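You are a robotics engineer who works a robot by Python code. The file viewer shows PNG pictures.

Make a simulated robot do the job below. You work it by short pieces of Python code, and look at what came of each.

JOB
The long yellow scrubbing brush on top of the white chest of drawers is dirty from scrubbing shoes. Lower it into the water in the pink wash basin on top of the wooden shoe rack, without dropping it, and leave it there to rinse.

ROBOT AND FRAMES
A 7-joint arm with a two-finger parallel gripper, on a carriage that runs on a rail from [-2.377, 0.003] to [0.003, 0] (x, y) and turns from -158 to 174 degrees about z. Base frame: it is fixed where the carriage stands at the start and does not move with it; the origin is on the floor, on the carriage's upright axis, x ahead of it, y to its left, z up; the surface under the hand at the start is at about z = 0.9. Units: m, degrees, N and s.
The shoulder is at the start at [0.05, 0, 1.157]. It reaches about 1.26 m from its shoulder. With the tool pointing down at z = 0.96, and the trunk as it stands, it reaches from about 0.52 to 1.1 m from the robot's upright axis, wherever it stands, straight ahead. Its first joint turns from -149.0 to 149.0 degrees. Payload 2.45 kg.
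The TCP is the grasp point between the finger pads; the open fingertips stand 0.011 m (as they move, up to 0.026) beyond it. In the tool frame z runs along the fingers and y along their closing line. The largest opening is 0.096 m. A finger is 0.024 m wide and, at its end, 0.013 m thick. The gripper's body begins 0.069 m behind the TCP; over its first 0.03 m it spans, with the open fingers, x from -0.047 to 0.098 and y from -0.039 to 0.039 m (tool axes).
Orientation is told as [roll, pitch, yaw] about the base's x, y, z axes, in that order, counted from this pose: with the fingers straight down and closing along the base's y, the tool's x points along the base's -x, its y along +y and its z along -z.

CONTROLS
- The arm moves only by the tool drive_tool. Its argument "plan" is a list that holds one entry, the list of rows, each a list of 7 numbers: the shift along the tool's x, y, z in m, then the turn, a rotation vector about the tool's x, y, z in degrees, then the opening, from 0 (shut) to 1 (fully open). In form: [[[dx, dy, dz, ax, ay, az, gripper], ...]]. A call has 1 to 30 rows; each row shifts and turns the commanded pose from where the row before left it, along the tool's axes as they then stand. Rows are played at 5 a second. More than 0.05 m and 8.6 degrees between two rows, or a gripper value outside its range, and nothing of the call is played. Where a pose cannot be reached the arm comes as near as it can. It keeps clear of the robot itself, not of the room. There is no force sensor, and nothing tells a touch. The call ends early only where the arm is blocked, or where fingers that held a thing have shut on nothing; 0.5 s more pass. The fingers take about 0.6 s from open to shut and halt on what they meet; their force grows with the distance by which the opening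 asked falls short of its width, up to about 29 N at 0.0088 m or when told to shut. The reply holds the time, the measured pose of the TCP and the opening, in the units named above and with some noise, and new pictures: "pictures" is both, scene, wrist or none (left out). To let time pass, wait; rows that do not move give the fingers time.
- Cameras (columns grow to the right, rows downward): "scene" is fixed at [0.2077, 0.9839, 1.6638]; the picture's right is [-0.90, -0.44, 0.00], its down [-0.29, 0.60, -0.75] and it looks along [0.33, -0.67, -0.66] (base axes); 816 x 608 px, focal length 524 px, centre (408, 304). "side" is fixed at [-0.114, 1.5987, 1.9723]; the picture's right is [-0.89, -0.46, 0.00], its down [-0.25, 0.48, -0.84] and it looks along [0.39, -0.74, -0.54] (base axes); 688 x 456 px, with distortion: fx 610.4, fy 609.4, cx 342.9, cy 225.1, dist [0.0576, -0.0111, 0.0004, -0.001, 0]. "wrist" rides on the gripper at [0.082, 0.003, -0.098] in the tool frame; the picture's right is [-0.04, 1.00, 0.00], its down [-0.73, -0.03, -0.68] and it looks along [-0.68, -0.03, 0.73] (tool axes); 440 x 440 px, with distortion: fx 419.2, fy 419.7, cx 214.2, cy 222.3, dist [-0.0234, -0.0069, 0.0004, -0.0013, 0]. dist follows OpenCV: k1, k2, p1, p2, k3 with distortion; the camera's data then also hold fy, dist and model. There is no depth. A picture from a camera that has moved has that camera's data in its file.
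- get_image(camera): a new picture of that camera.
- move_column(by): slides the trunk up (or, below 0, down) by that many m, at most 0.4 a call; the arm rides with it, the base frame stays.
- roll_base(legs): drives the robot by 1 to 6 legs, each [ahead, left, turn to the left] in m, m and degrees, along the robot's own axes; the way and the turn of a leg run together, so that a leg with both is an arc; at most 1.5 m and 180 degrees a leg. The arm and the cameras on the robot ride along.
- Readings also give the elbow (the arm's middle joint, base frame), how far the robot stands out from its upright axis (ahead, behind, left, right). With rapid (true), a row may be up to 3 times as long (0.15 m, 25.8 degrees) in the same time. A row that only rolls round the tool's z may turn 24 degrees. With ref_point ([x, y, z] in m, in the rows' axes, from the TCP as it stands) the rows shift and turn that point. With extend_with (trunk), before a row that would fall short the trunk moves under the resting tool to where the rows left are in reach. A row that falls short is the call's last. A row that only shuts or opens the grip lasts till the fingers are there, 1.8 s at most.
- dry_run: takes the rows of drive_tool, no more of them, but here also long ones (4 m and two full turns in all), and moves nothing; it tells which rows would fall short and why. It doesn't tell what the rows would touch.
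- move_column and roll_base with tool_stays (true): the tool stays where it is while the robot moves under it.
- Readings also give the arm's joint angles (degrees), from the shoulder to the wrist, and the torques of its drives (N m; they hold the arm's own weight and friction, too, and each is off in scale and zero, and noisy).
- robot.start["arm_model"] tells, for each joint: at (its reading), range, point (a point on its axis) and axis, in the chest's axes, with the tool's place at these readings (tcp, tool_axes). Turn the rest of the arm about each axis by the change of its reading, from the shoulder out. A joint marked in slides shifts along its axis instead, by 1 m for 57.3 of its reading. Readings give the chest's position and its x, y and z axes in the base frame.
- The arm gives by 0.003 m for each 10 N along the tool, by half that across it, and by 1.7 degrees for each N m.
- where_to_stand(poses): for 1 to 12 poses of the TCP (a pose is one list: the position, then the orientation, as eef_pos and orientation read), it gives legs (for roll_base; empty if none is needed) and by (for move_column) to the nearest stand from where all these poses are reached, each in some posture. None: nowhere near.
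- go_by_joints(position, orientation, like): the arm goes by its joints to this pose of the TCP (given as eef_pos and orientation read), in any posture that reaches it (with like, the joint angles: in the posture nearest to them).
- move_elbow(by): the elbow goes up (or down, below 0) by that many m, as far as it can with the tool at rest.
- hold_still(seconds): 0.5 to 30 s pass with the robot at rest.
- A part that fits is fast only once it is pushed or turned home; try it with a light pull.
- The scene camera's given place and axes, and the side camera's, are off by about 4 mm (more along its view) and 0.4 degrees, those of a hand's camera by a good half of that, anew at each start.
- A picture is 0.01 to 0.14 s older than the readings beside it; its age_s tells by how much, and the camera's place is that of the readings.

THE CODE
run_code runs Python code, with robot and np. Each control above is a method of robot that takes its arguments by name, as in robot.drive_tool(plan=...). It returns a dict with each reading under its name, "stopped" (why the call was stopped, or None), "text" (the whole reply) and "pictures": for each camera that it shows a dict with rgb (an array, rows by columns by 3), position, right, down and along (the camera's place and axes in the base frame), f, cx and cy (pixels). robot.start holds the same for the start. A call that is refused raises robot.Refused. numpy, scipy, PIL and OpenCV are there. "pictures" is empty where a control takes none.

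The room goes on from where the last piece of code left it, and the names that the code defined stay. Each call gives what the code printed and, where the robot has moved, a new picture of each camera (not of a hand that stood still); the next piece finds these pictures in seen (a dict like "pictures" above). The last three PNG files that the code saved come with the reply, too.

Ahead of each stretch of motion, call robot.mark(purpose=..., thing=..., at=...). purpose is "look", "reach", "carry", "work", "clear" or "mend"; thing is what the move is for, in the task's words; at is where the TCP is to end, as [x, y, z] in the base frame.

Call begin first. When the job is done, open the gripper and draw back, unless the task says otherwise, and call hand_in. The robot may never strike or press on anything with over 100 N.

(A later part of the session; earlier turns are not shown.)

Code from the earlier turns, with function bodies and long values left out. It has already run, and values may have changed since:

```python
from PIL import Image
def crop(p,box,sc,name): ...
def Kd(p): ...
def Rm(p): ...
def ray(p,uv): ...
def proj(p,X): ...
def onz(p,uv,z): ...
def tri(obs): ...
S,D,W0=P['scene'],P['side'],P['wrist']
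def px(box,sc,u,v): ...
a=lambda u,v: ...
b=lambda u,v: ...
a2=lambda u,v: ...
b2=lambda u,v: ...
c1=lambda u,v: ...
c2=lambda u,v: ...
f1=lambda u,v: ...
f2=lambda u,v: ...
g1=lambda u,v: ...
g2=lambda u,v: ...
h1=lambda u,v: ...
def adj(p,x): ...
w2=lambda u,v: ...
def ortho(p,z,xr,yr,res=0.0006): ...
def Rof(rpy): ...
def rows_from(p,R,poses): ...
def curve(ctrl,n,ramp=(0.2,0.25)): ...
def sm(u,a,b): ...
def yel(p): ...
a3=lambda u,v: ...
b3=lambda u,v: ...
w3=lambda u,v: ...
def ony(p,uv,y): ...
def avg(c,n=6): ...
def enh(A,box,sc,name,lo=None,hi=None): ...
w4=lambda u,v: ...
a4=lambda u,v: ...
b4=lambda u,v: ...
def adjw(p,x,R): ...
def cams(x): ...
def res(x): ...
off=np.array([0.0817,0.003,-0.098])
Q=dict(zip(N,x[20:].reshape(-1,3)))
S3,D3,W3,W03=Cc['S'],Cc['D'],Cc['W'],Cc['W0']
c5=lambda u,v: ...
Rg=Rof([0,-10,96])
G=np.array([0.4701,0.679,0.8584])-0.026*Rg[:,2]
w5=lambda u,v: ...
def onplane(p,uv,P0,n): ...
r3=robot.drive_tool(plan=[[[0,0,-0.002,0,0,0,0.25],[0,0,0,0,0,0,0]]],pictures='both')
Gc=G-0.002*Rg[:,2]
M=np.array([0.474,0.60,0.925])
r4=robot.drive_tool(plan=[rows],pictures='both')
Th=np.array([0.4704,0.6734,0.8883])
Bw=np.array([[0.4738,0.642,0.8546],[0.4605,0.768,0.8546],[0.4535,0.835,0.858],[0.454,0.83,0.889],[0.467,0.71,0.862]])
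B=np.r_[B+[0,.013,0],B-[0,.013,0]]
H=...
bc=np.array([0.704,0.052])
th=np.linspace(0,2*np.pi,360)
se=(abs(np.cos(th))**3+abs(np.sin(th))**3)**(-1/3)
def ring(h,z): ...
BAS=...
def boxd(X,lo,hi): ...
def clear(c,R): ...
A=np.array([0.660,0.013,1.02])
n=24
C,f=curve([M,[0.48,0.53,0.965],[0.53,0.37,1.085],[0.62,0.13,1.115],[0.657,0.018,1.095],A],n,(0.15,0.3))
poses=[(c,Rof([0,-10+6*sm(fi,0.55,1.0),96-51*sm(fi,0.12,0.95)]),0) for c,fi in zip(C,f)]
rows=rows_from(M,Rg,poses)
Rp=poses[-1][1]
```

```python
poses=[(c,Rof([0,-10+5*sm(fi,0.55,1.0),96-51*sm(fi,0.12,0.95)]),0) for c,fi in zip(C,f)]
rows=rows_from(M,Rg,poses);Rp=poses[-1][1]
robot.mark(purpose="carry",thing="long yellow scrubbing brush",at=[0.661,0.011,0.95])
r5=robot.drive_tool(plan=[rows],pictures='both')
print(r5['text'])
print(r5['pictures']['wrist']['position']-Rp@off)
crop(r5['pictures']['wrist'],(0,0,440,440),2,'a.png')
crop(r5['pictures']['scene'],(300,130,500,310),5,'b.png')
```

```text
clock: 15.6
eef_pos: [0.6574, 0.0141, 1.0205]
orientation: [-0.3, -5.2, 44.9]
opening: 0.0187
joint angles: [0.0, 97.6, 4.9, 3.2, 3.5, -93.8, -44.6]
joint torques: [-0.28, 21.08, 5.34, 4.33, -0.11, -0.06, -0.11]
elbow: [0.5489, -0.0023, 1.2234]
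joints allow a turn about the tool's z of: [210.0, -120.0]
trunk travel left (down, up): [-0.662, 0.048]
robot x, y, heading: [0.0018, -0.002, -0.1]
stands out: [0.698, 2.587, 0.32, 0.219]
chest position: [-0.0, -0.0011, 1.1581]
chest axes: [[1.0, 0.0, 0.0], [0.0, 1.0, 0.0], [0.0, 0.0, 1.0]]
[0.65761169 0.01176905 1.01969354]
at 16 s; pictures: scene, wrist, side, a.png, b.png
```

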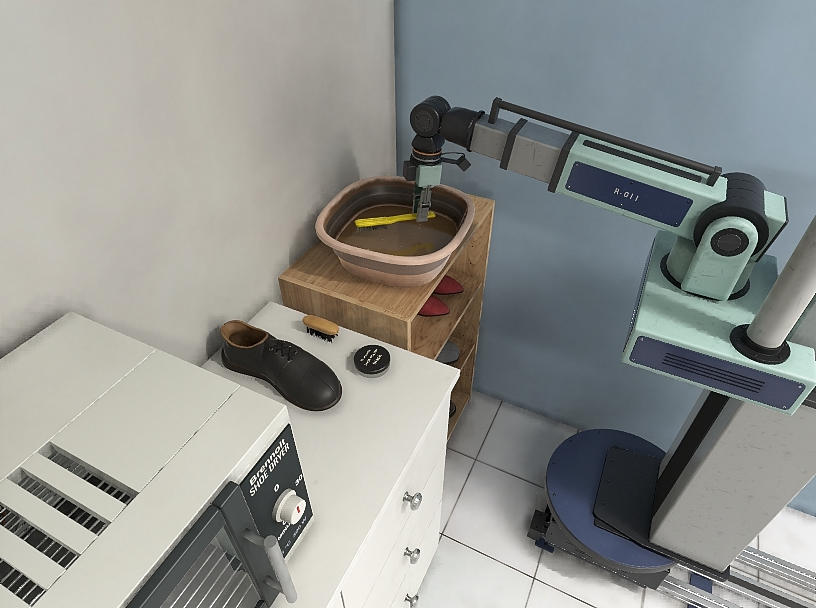

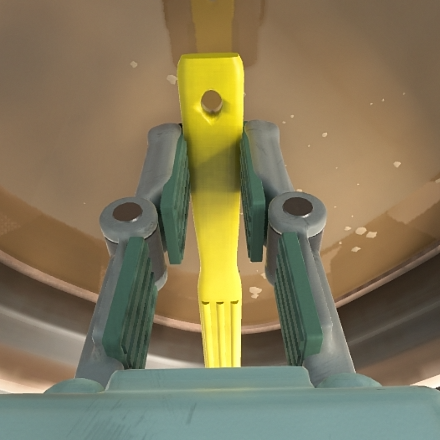

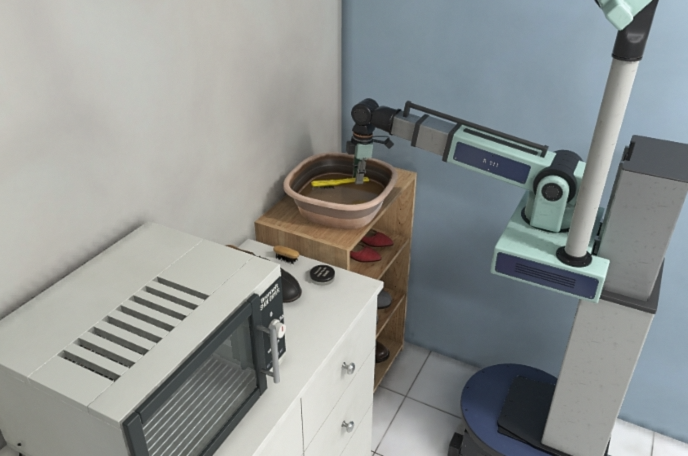

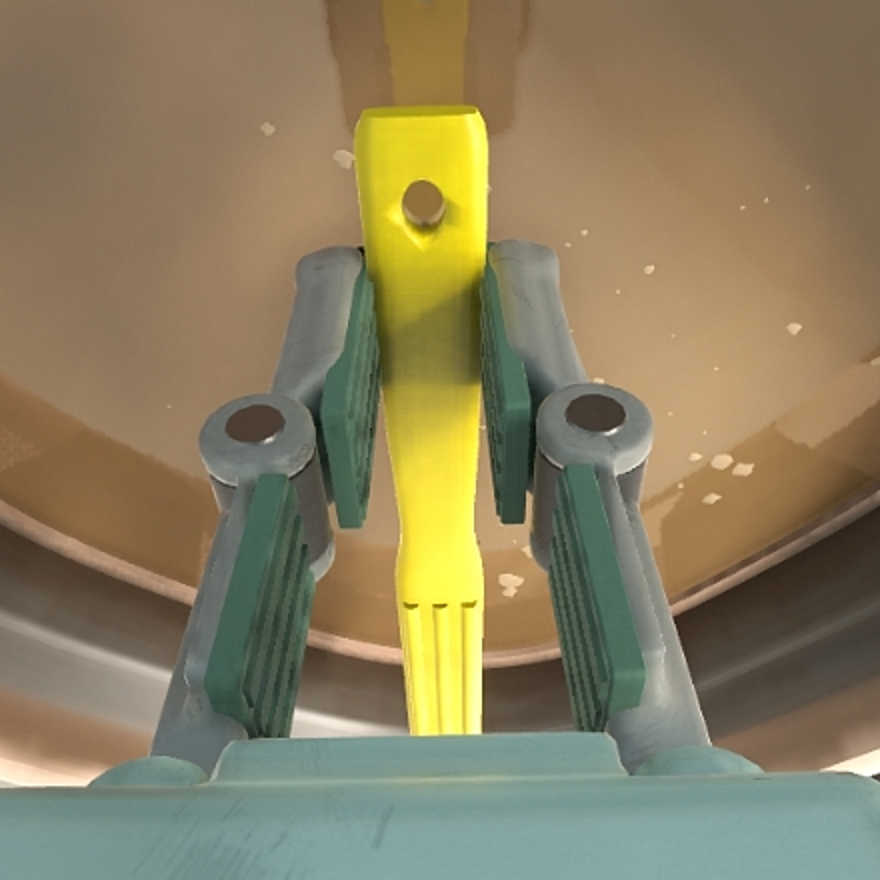

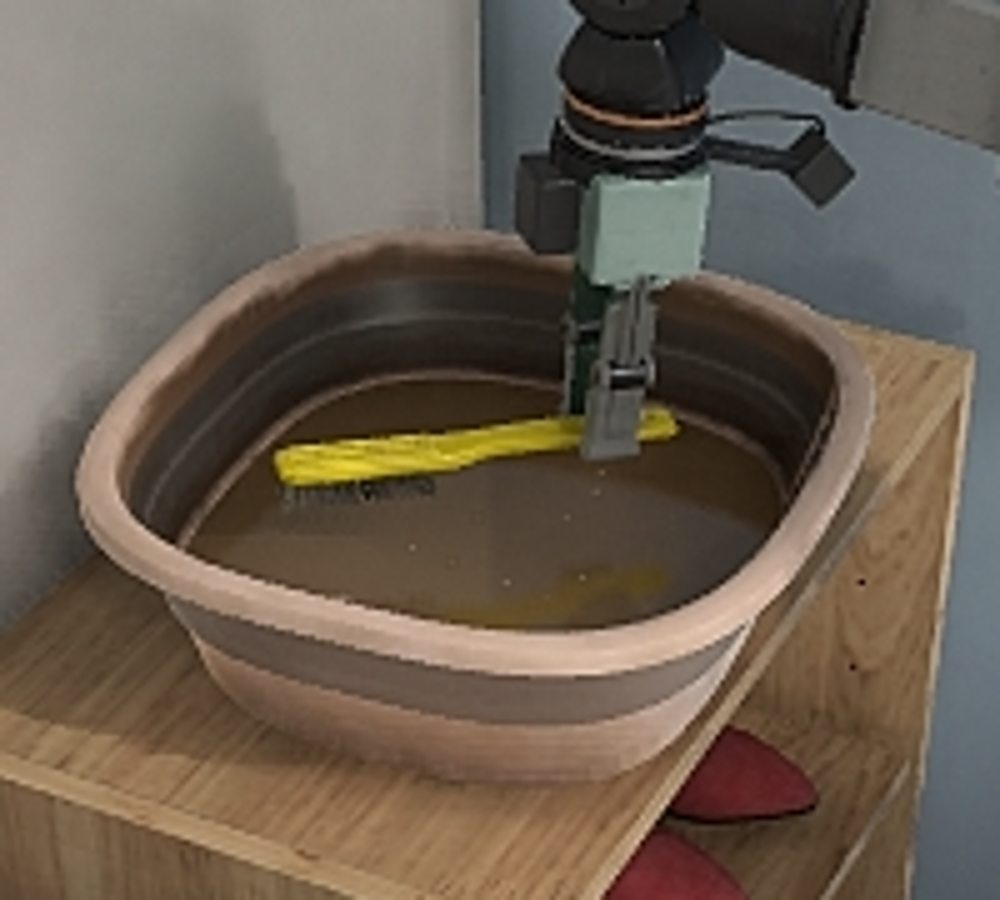

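```python
Pl=np.array([0.663,0.012,0.947])
print(clear(Pl,Rp))
C,f=curve([A,(A+Pl)/2,Pl],9,(0.2,0.6))
rows=rows_from(A,Rp,[(c,Rp,0) for c in C])
robot.mark(purpose="carry",thing="long yellow scrubbing brush",at=[float(v) for v in Pl])
r6=robot.drive_tool(plan=[rows],pictures='both')
print(r6['text'])
print(r6['pictures']['wrist']['position']-Rp@off)
crop(r6['pictures']['wrist'],(0,0,440,440),2,'a.png')
crop(r6['pictures']['scene'],(300,130,500,310),5,'b.png')
```

```text
{'dryer': np.float64(0.5632802081815007), 'dial': np.float64(0.6434706174471507), 'shoe': np.float64(0.3062802081815007), 'basinB': np.float64(0.02008349515274607), 'basinH': np.float64(0.02061102176780717), 'low': np.float64(0.902654124937589)}
clock: 17.6
eef_pos: [0.6615, 0.0124, 0.9492]
orientation: [-0.2, -5.2, 44.9]
opening: 0.0187
joint angles: [0.1, 90.7, 4.8, 3.1, 3.6, -86.9, -45.1]
joint torques: [-0.18, 20.66, 1.07, 0.52, -0.13, -0.09, -0.11]
elbow: [0.5468, -0.003, 1.1621]
joints allow a turn about the tool's z of: [210.0, -120.0]
trunk travel left (down, up): [-0.662, 0.048]
robot x, y, heading: [0.0018, -0.002, -0.1]
stands out: [0.701, 2.587, 0.32, 0.219]
chest position: [-0.0, -0.0011, 1.1581]
chest axes: [[1.0, 0.0, 0.0], [0.0, 1.0, 0.0], [0.0, 0.0, 1.0]]
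[0.66211169 0.01126905 0.94679354]
at 18 s; pictures: scene, wrist, side, a.png, b.png
```

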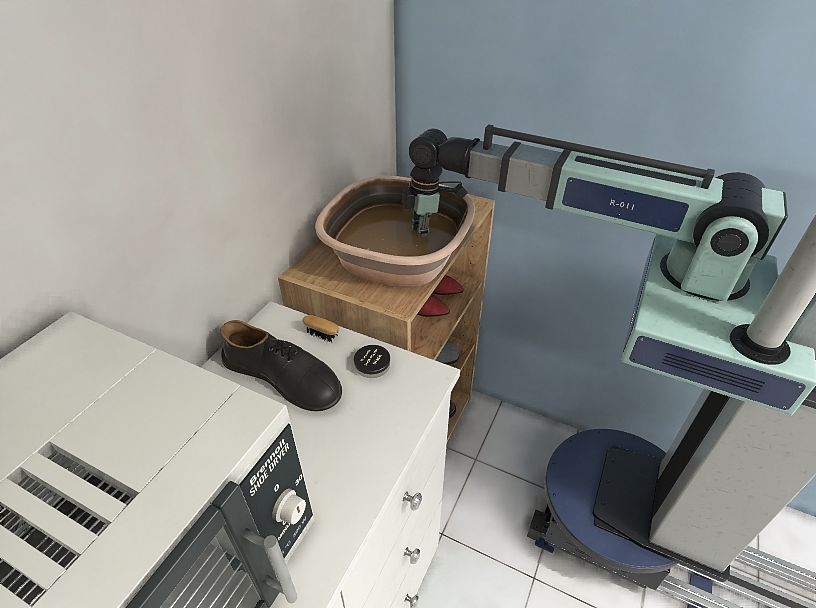

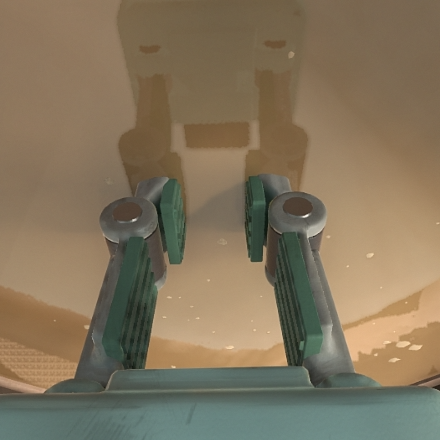

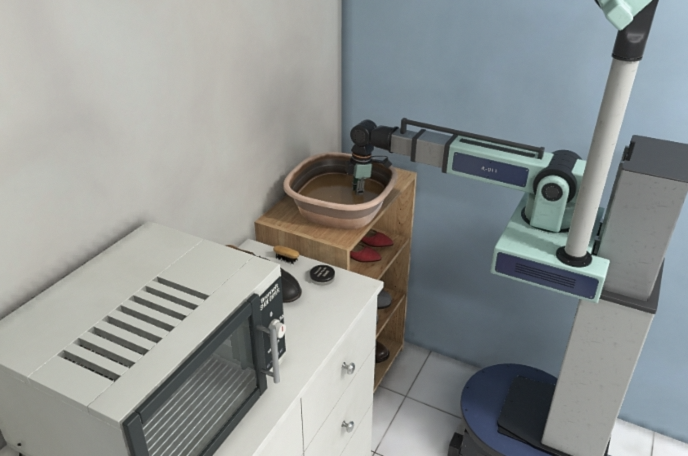

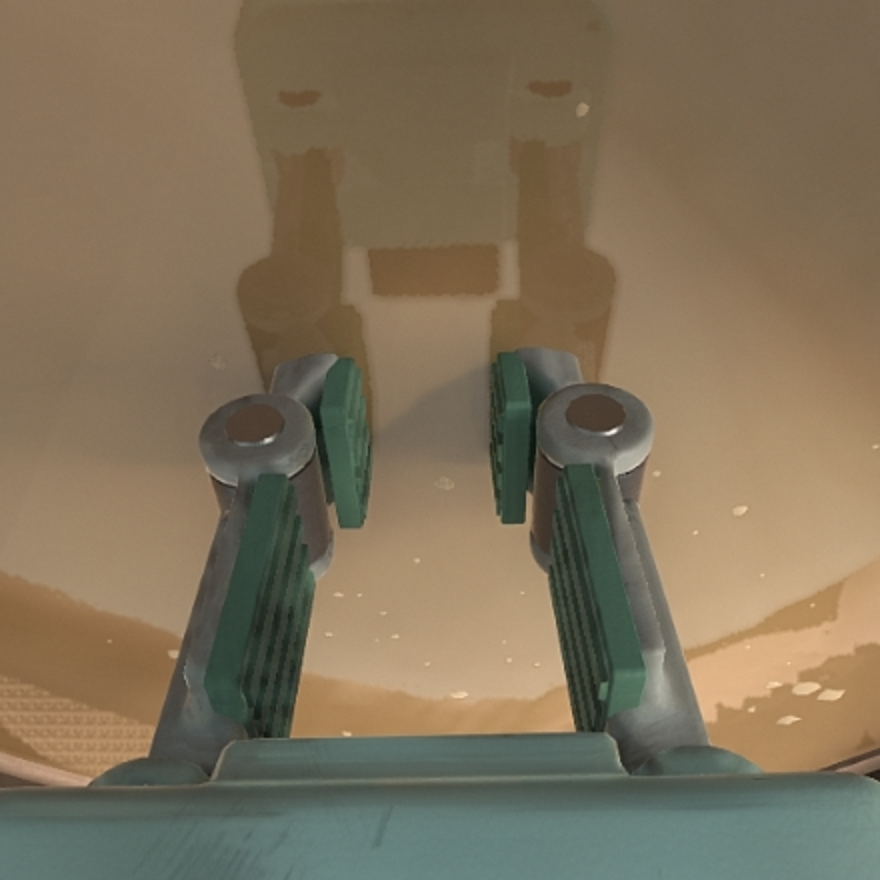

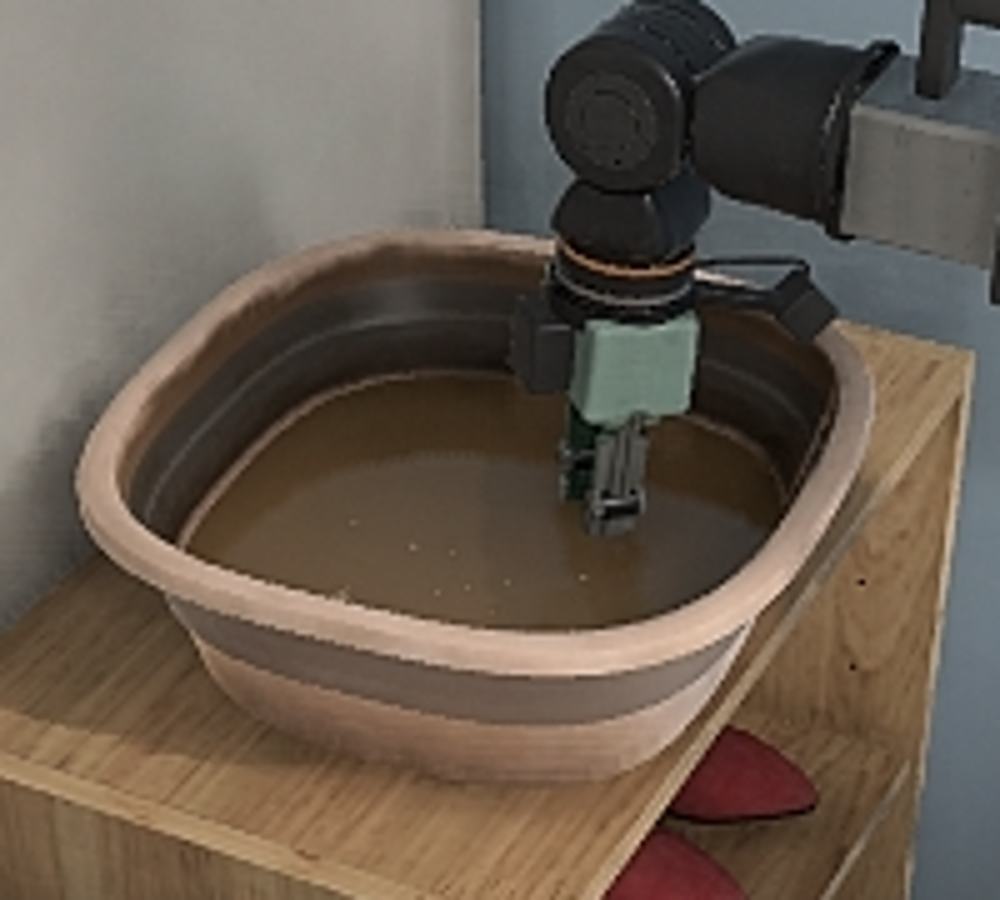

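```python
E=np.array([0.648,0.004,1.12])
C,f=curve([Pl,Pl+[0,0,0.09],E],9,(0.4,0.3))
poses=[(Pl,Rp,0.3),(Pl,Rp,0.5)]+[(c,Rp,float(0.5+0.5*sm(fi,0.0,0.8))) for c,fi in zip(C,f)]
robot.mark(purpose="clear",thing="long yellow scrubbing brush",at=[float(v) for v in E])
r7=robot.drive_tool(plan=[rows_from(Pl,Rp,poses)],pictures='both')
print(r7['text'])
```

```text
clock: 20.9
eef_pos: [0.6476, 0.0054, 1.122]
orientation: [-0.2, -5.0, 45.0]
opening: 0.0943
joint angles: [0.7, 107.1, 5.1, 3.5, 3.5, -103.5, -44.7]
joint torques: [-0.22, 21.44, 11.9, 9.94, -0.12, -0.26, -0.11]
elbow: [0.5356, -0.0032, 1.3121]
joints allow a turn about the tool's z of: [210.0, -120.0]
trunk travel left (down, up): [-0.662, 0.048]
robot x, y, heading: [0.0018, -0.002, -0.1]
stands out: [0.699, 2.587, 0.32, 0.219]
chest position: [-0.0, -0.0011, 1.1581]
chest axes: [[1.0, 0.0, 0.0], [0.0, 1.0, 0.0], [0.0, 0.0, 1.0]]
at 21 s; pictures: scene, wrist, side
```

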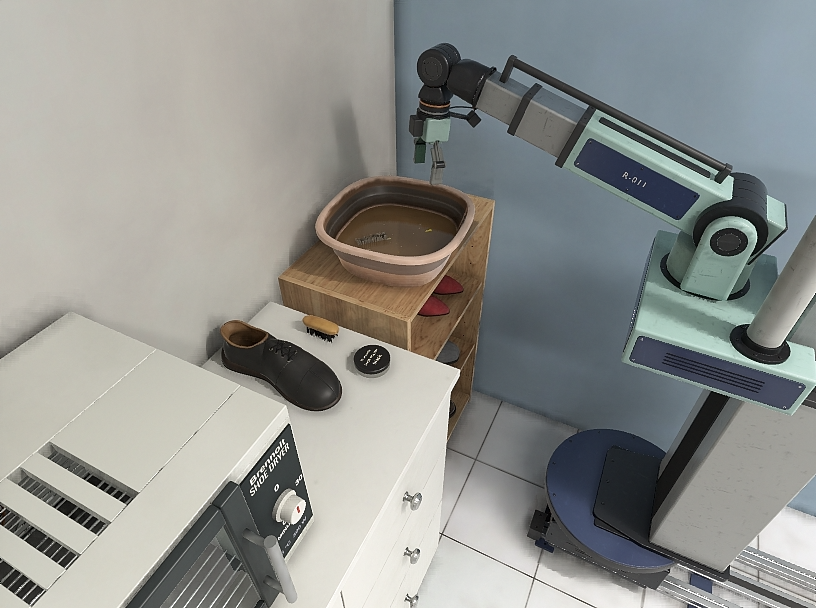

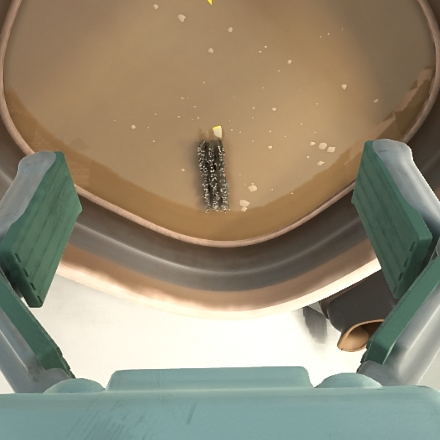

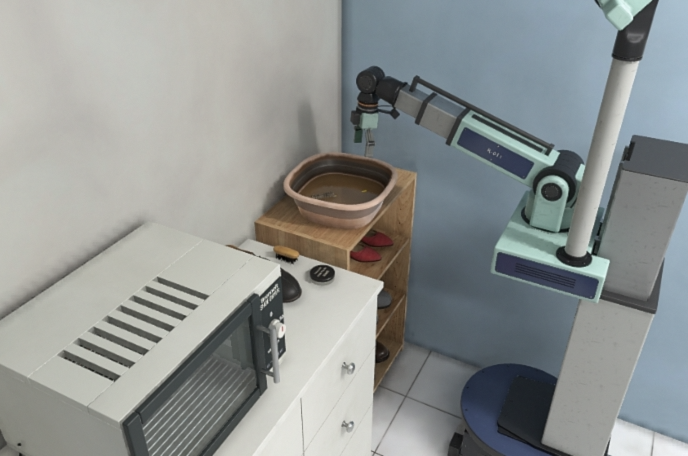

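```python
import time
F1={c:robot.get_image(camera=c)['pictures'][c] for c in('scene','wrist')}
time.sleep(2)
F2={c:robot.get_image(camera=c)['pictures'][c] for c in('scene','wrist')}
Image.fromarray(np.concatenate([np.asarray(q['rgb']).astype(np.uint8) for q in(r7['pictures']['wrist'],F1['wrist'],F2['wrist'])],1)).save('a.png')
crop(F2['scene'],(300,130,500,310),5,'b.png')
d=np.abs(np.asarray(F2['scene']['rgb']).astype(int)-np.asarray(S['rgb']).astype(int)).max(2)
Image.fromarray(np.clip(d*4,0,255).astype(np.uint8)).save('c.png')
```

```text
at 21 s; pictures: a.png, b.png, c.png
```

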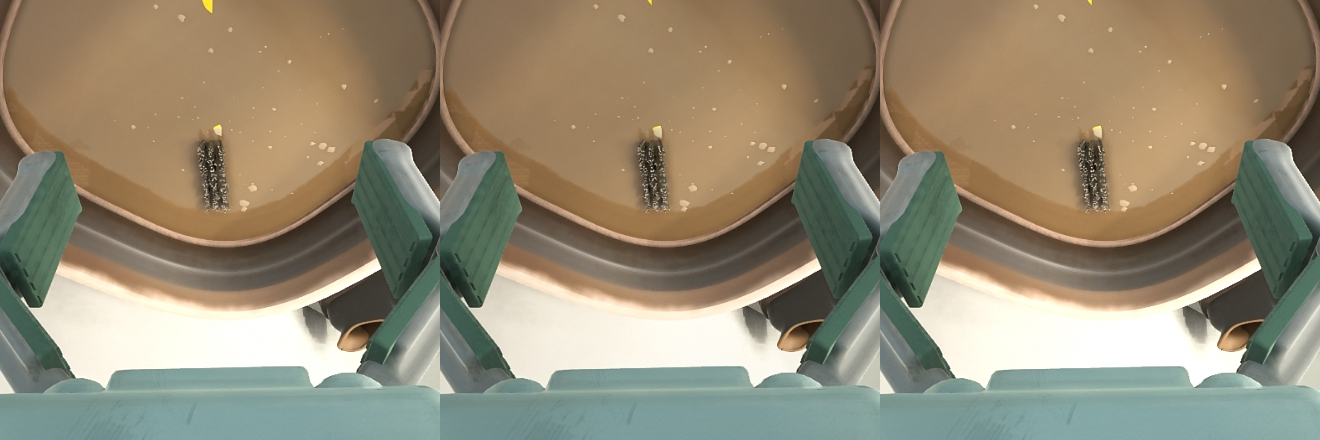

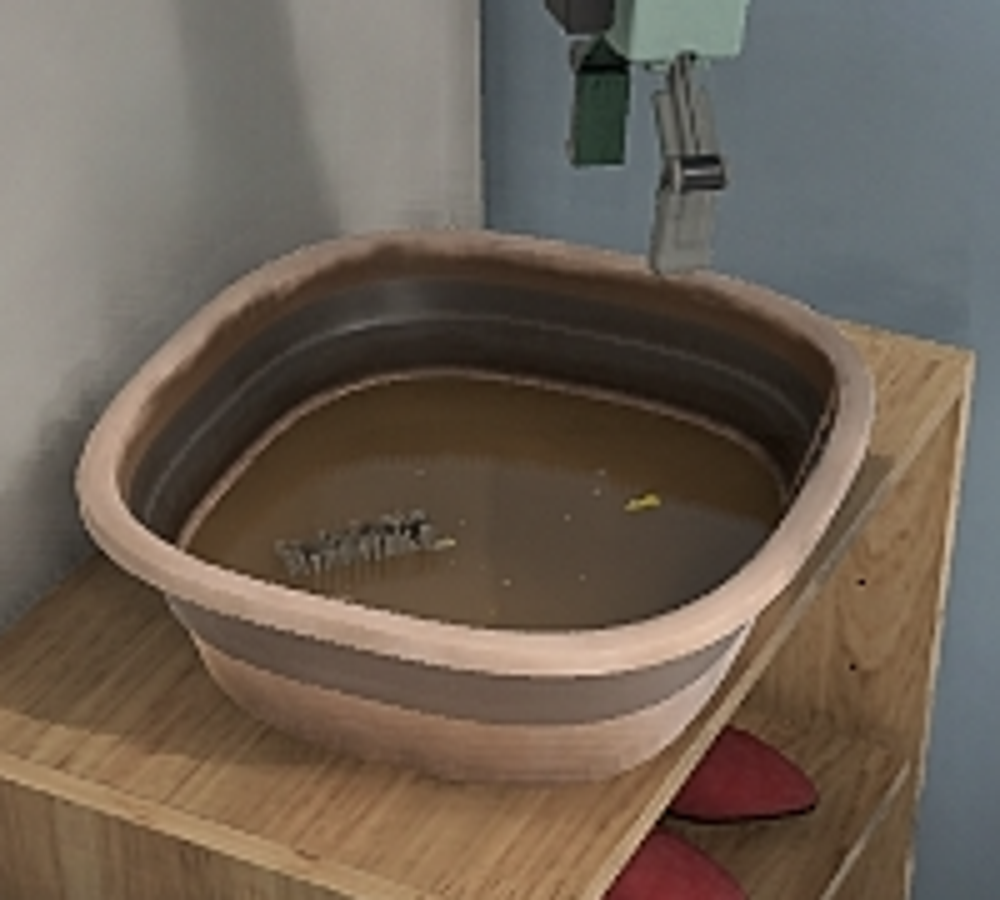

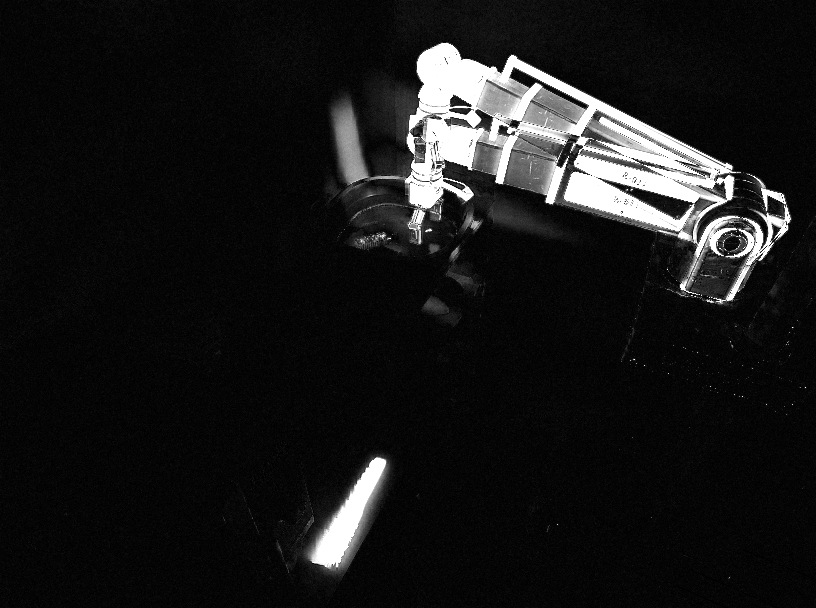

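Request:
hand_in()

```text
Handed in.
```

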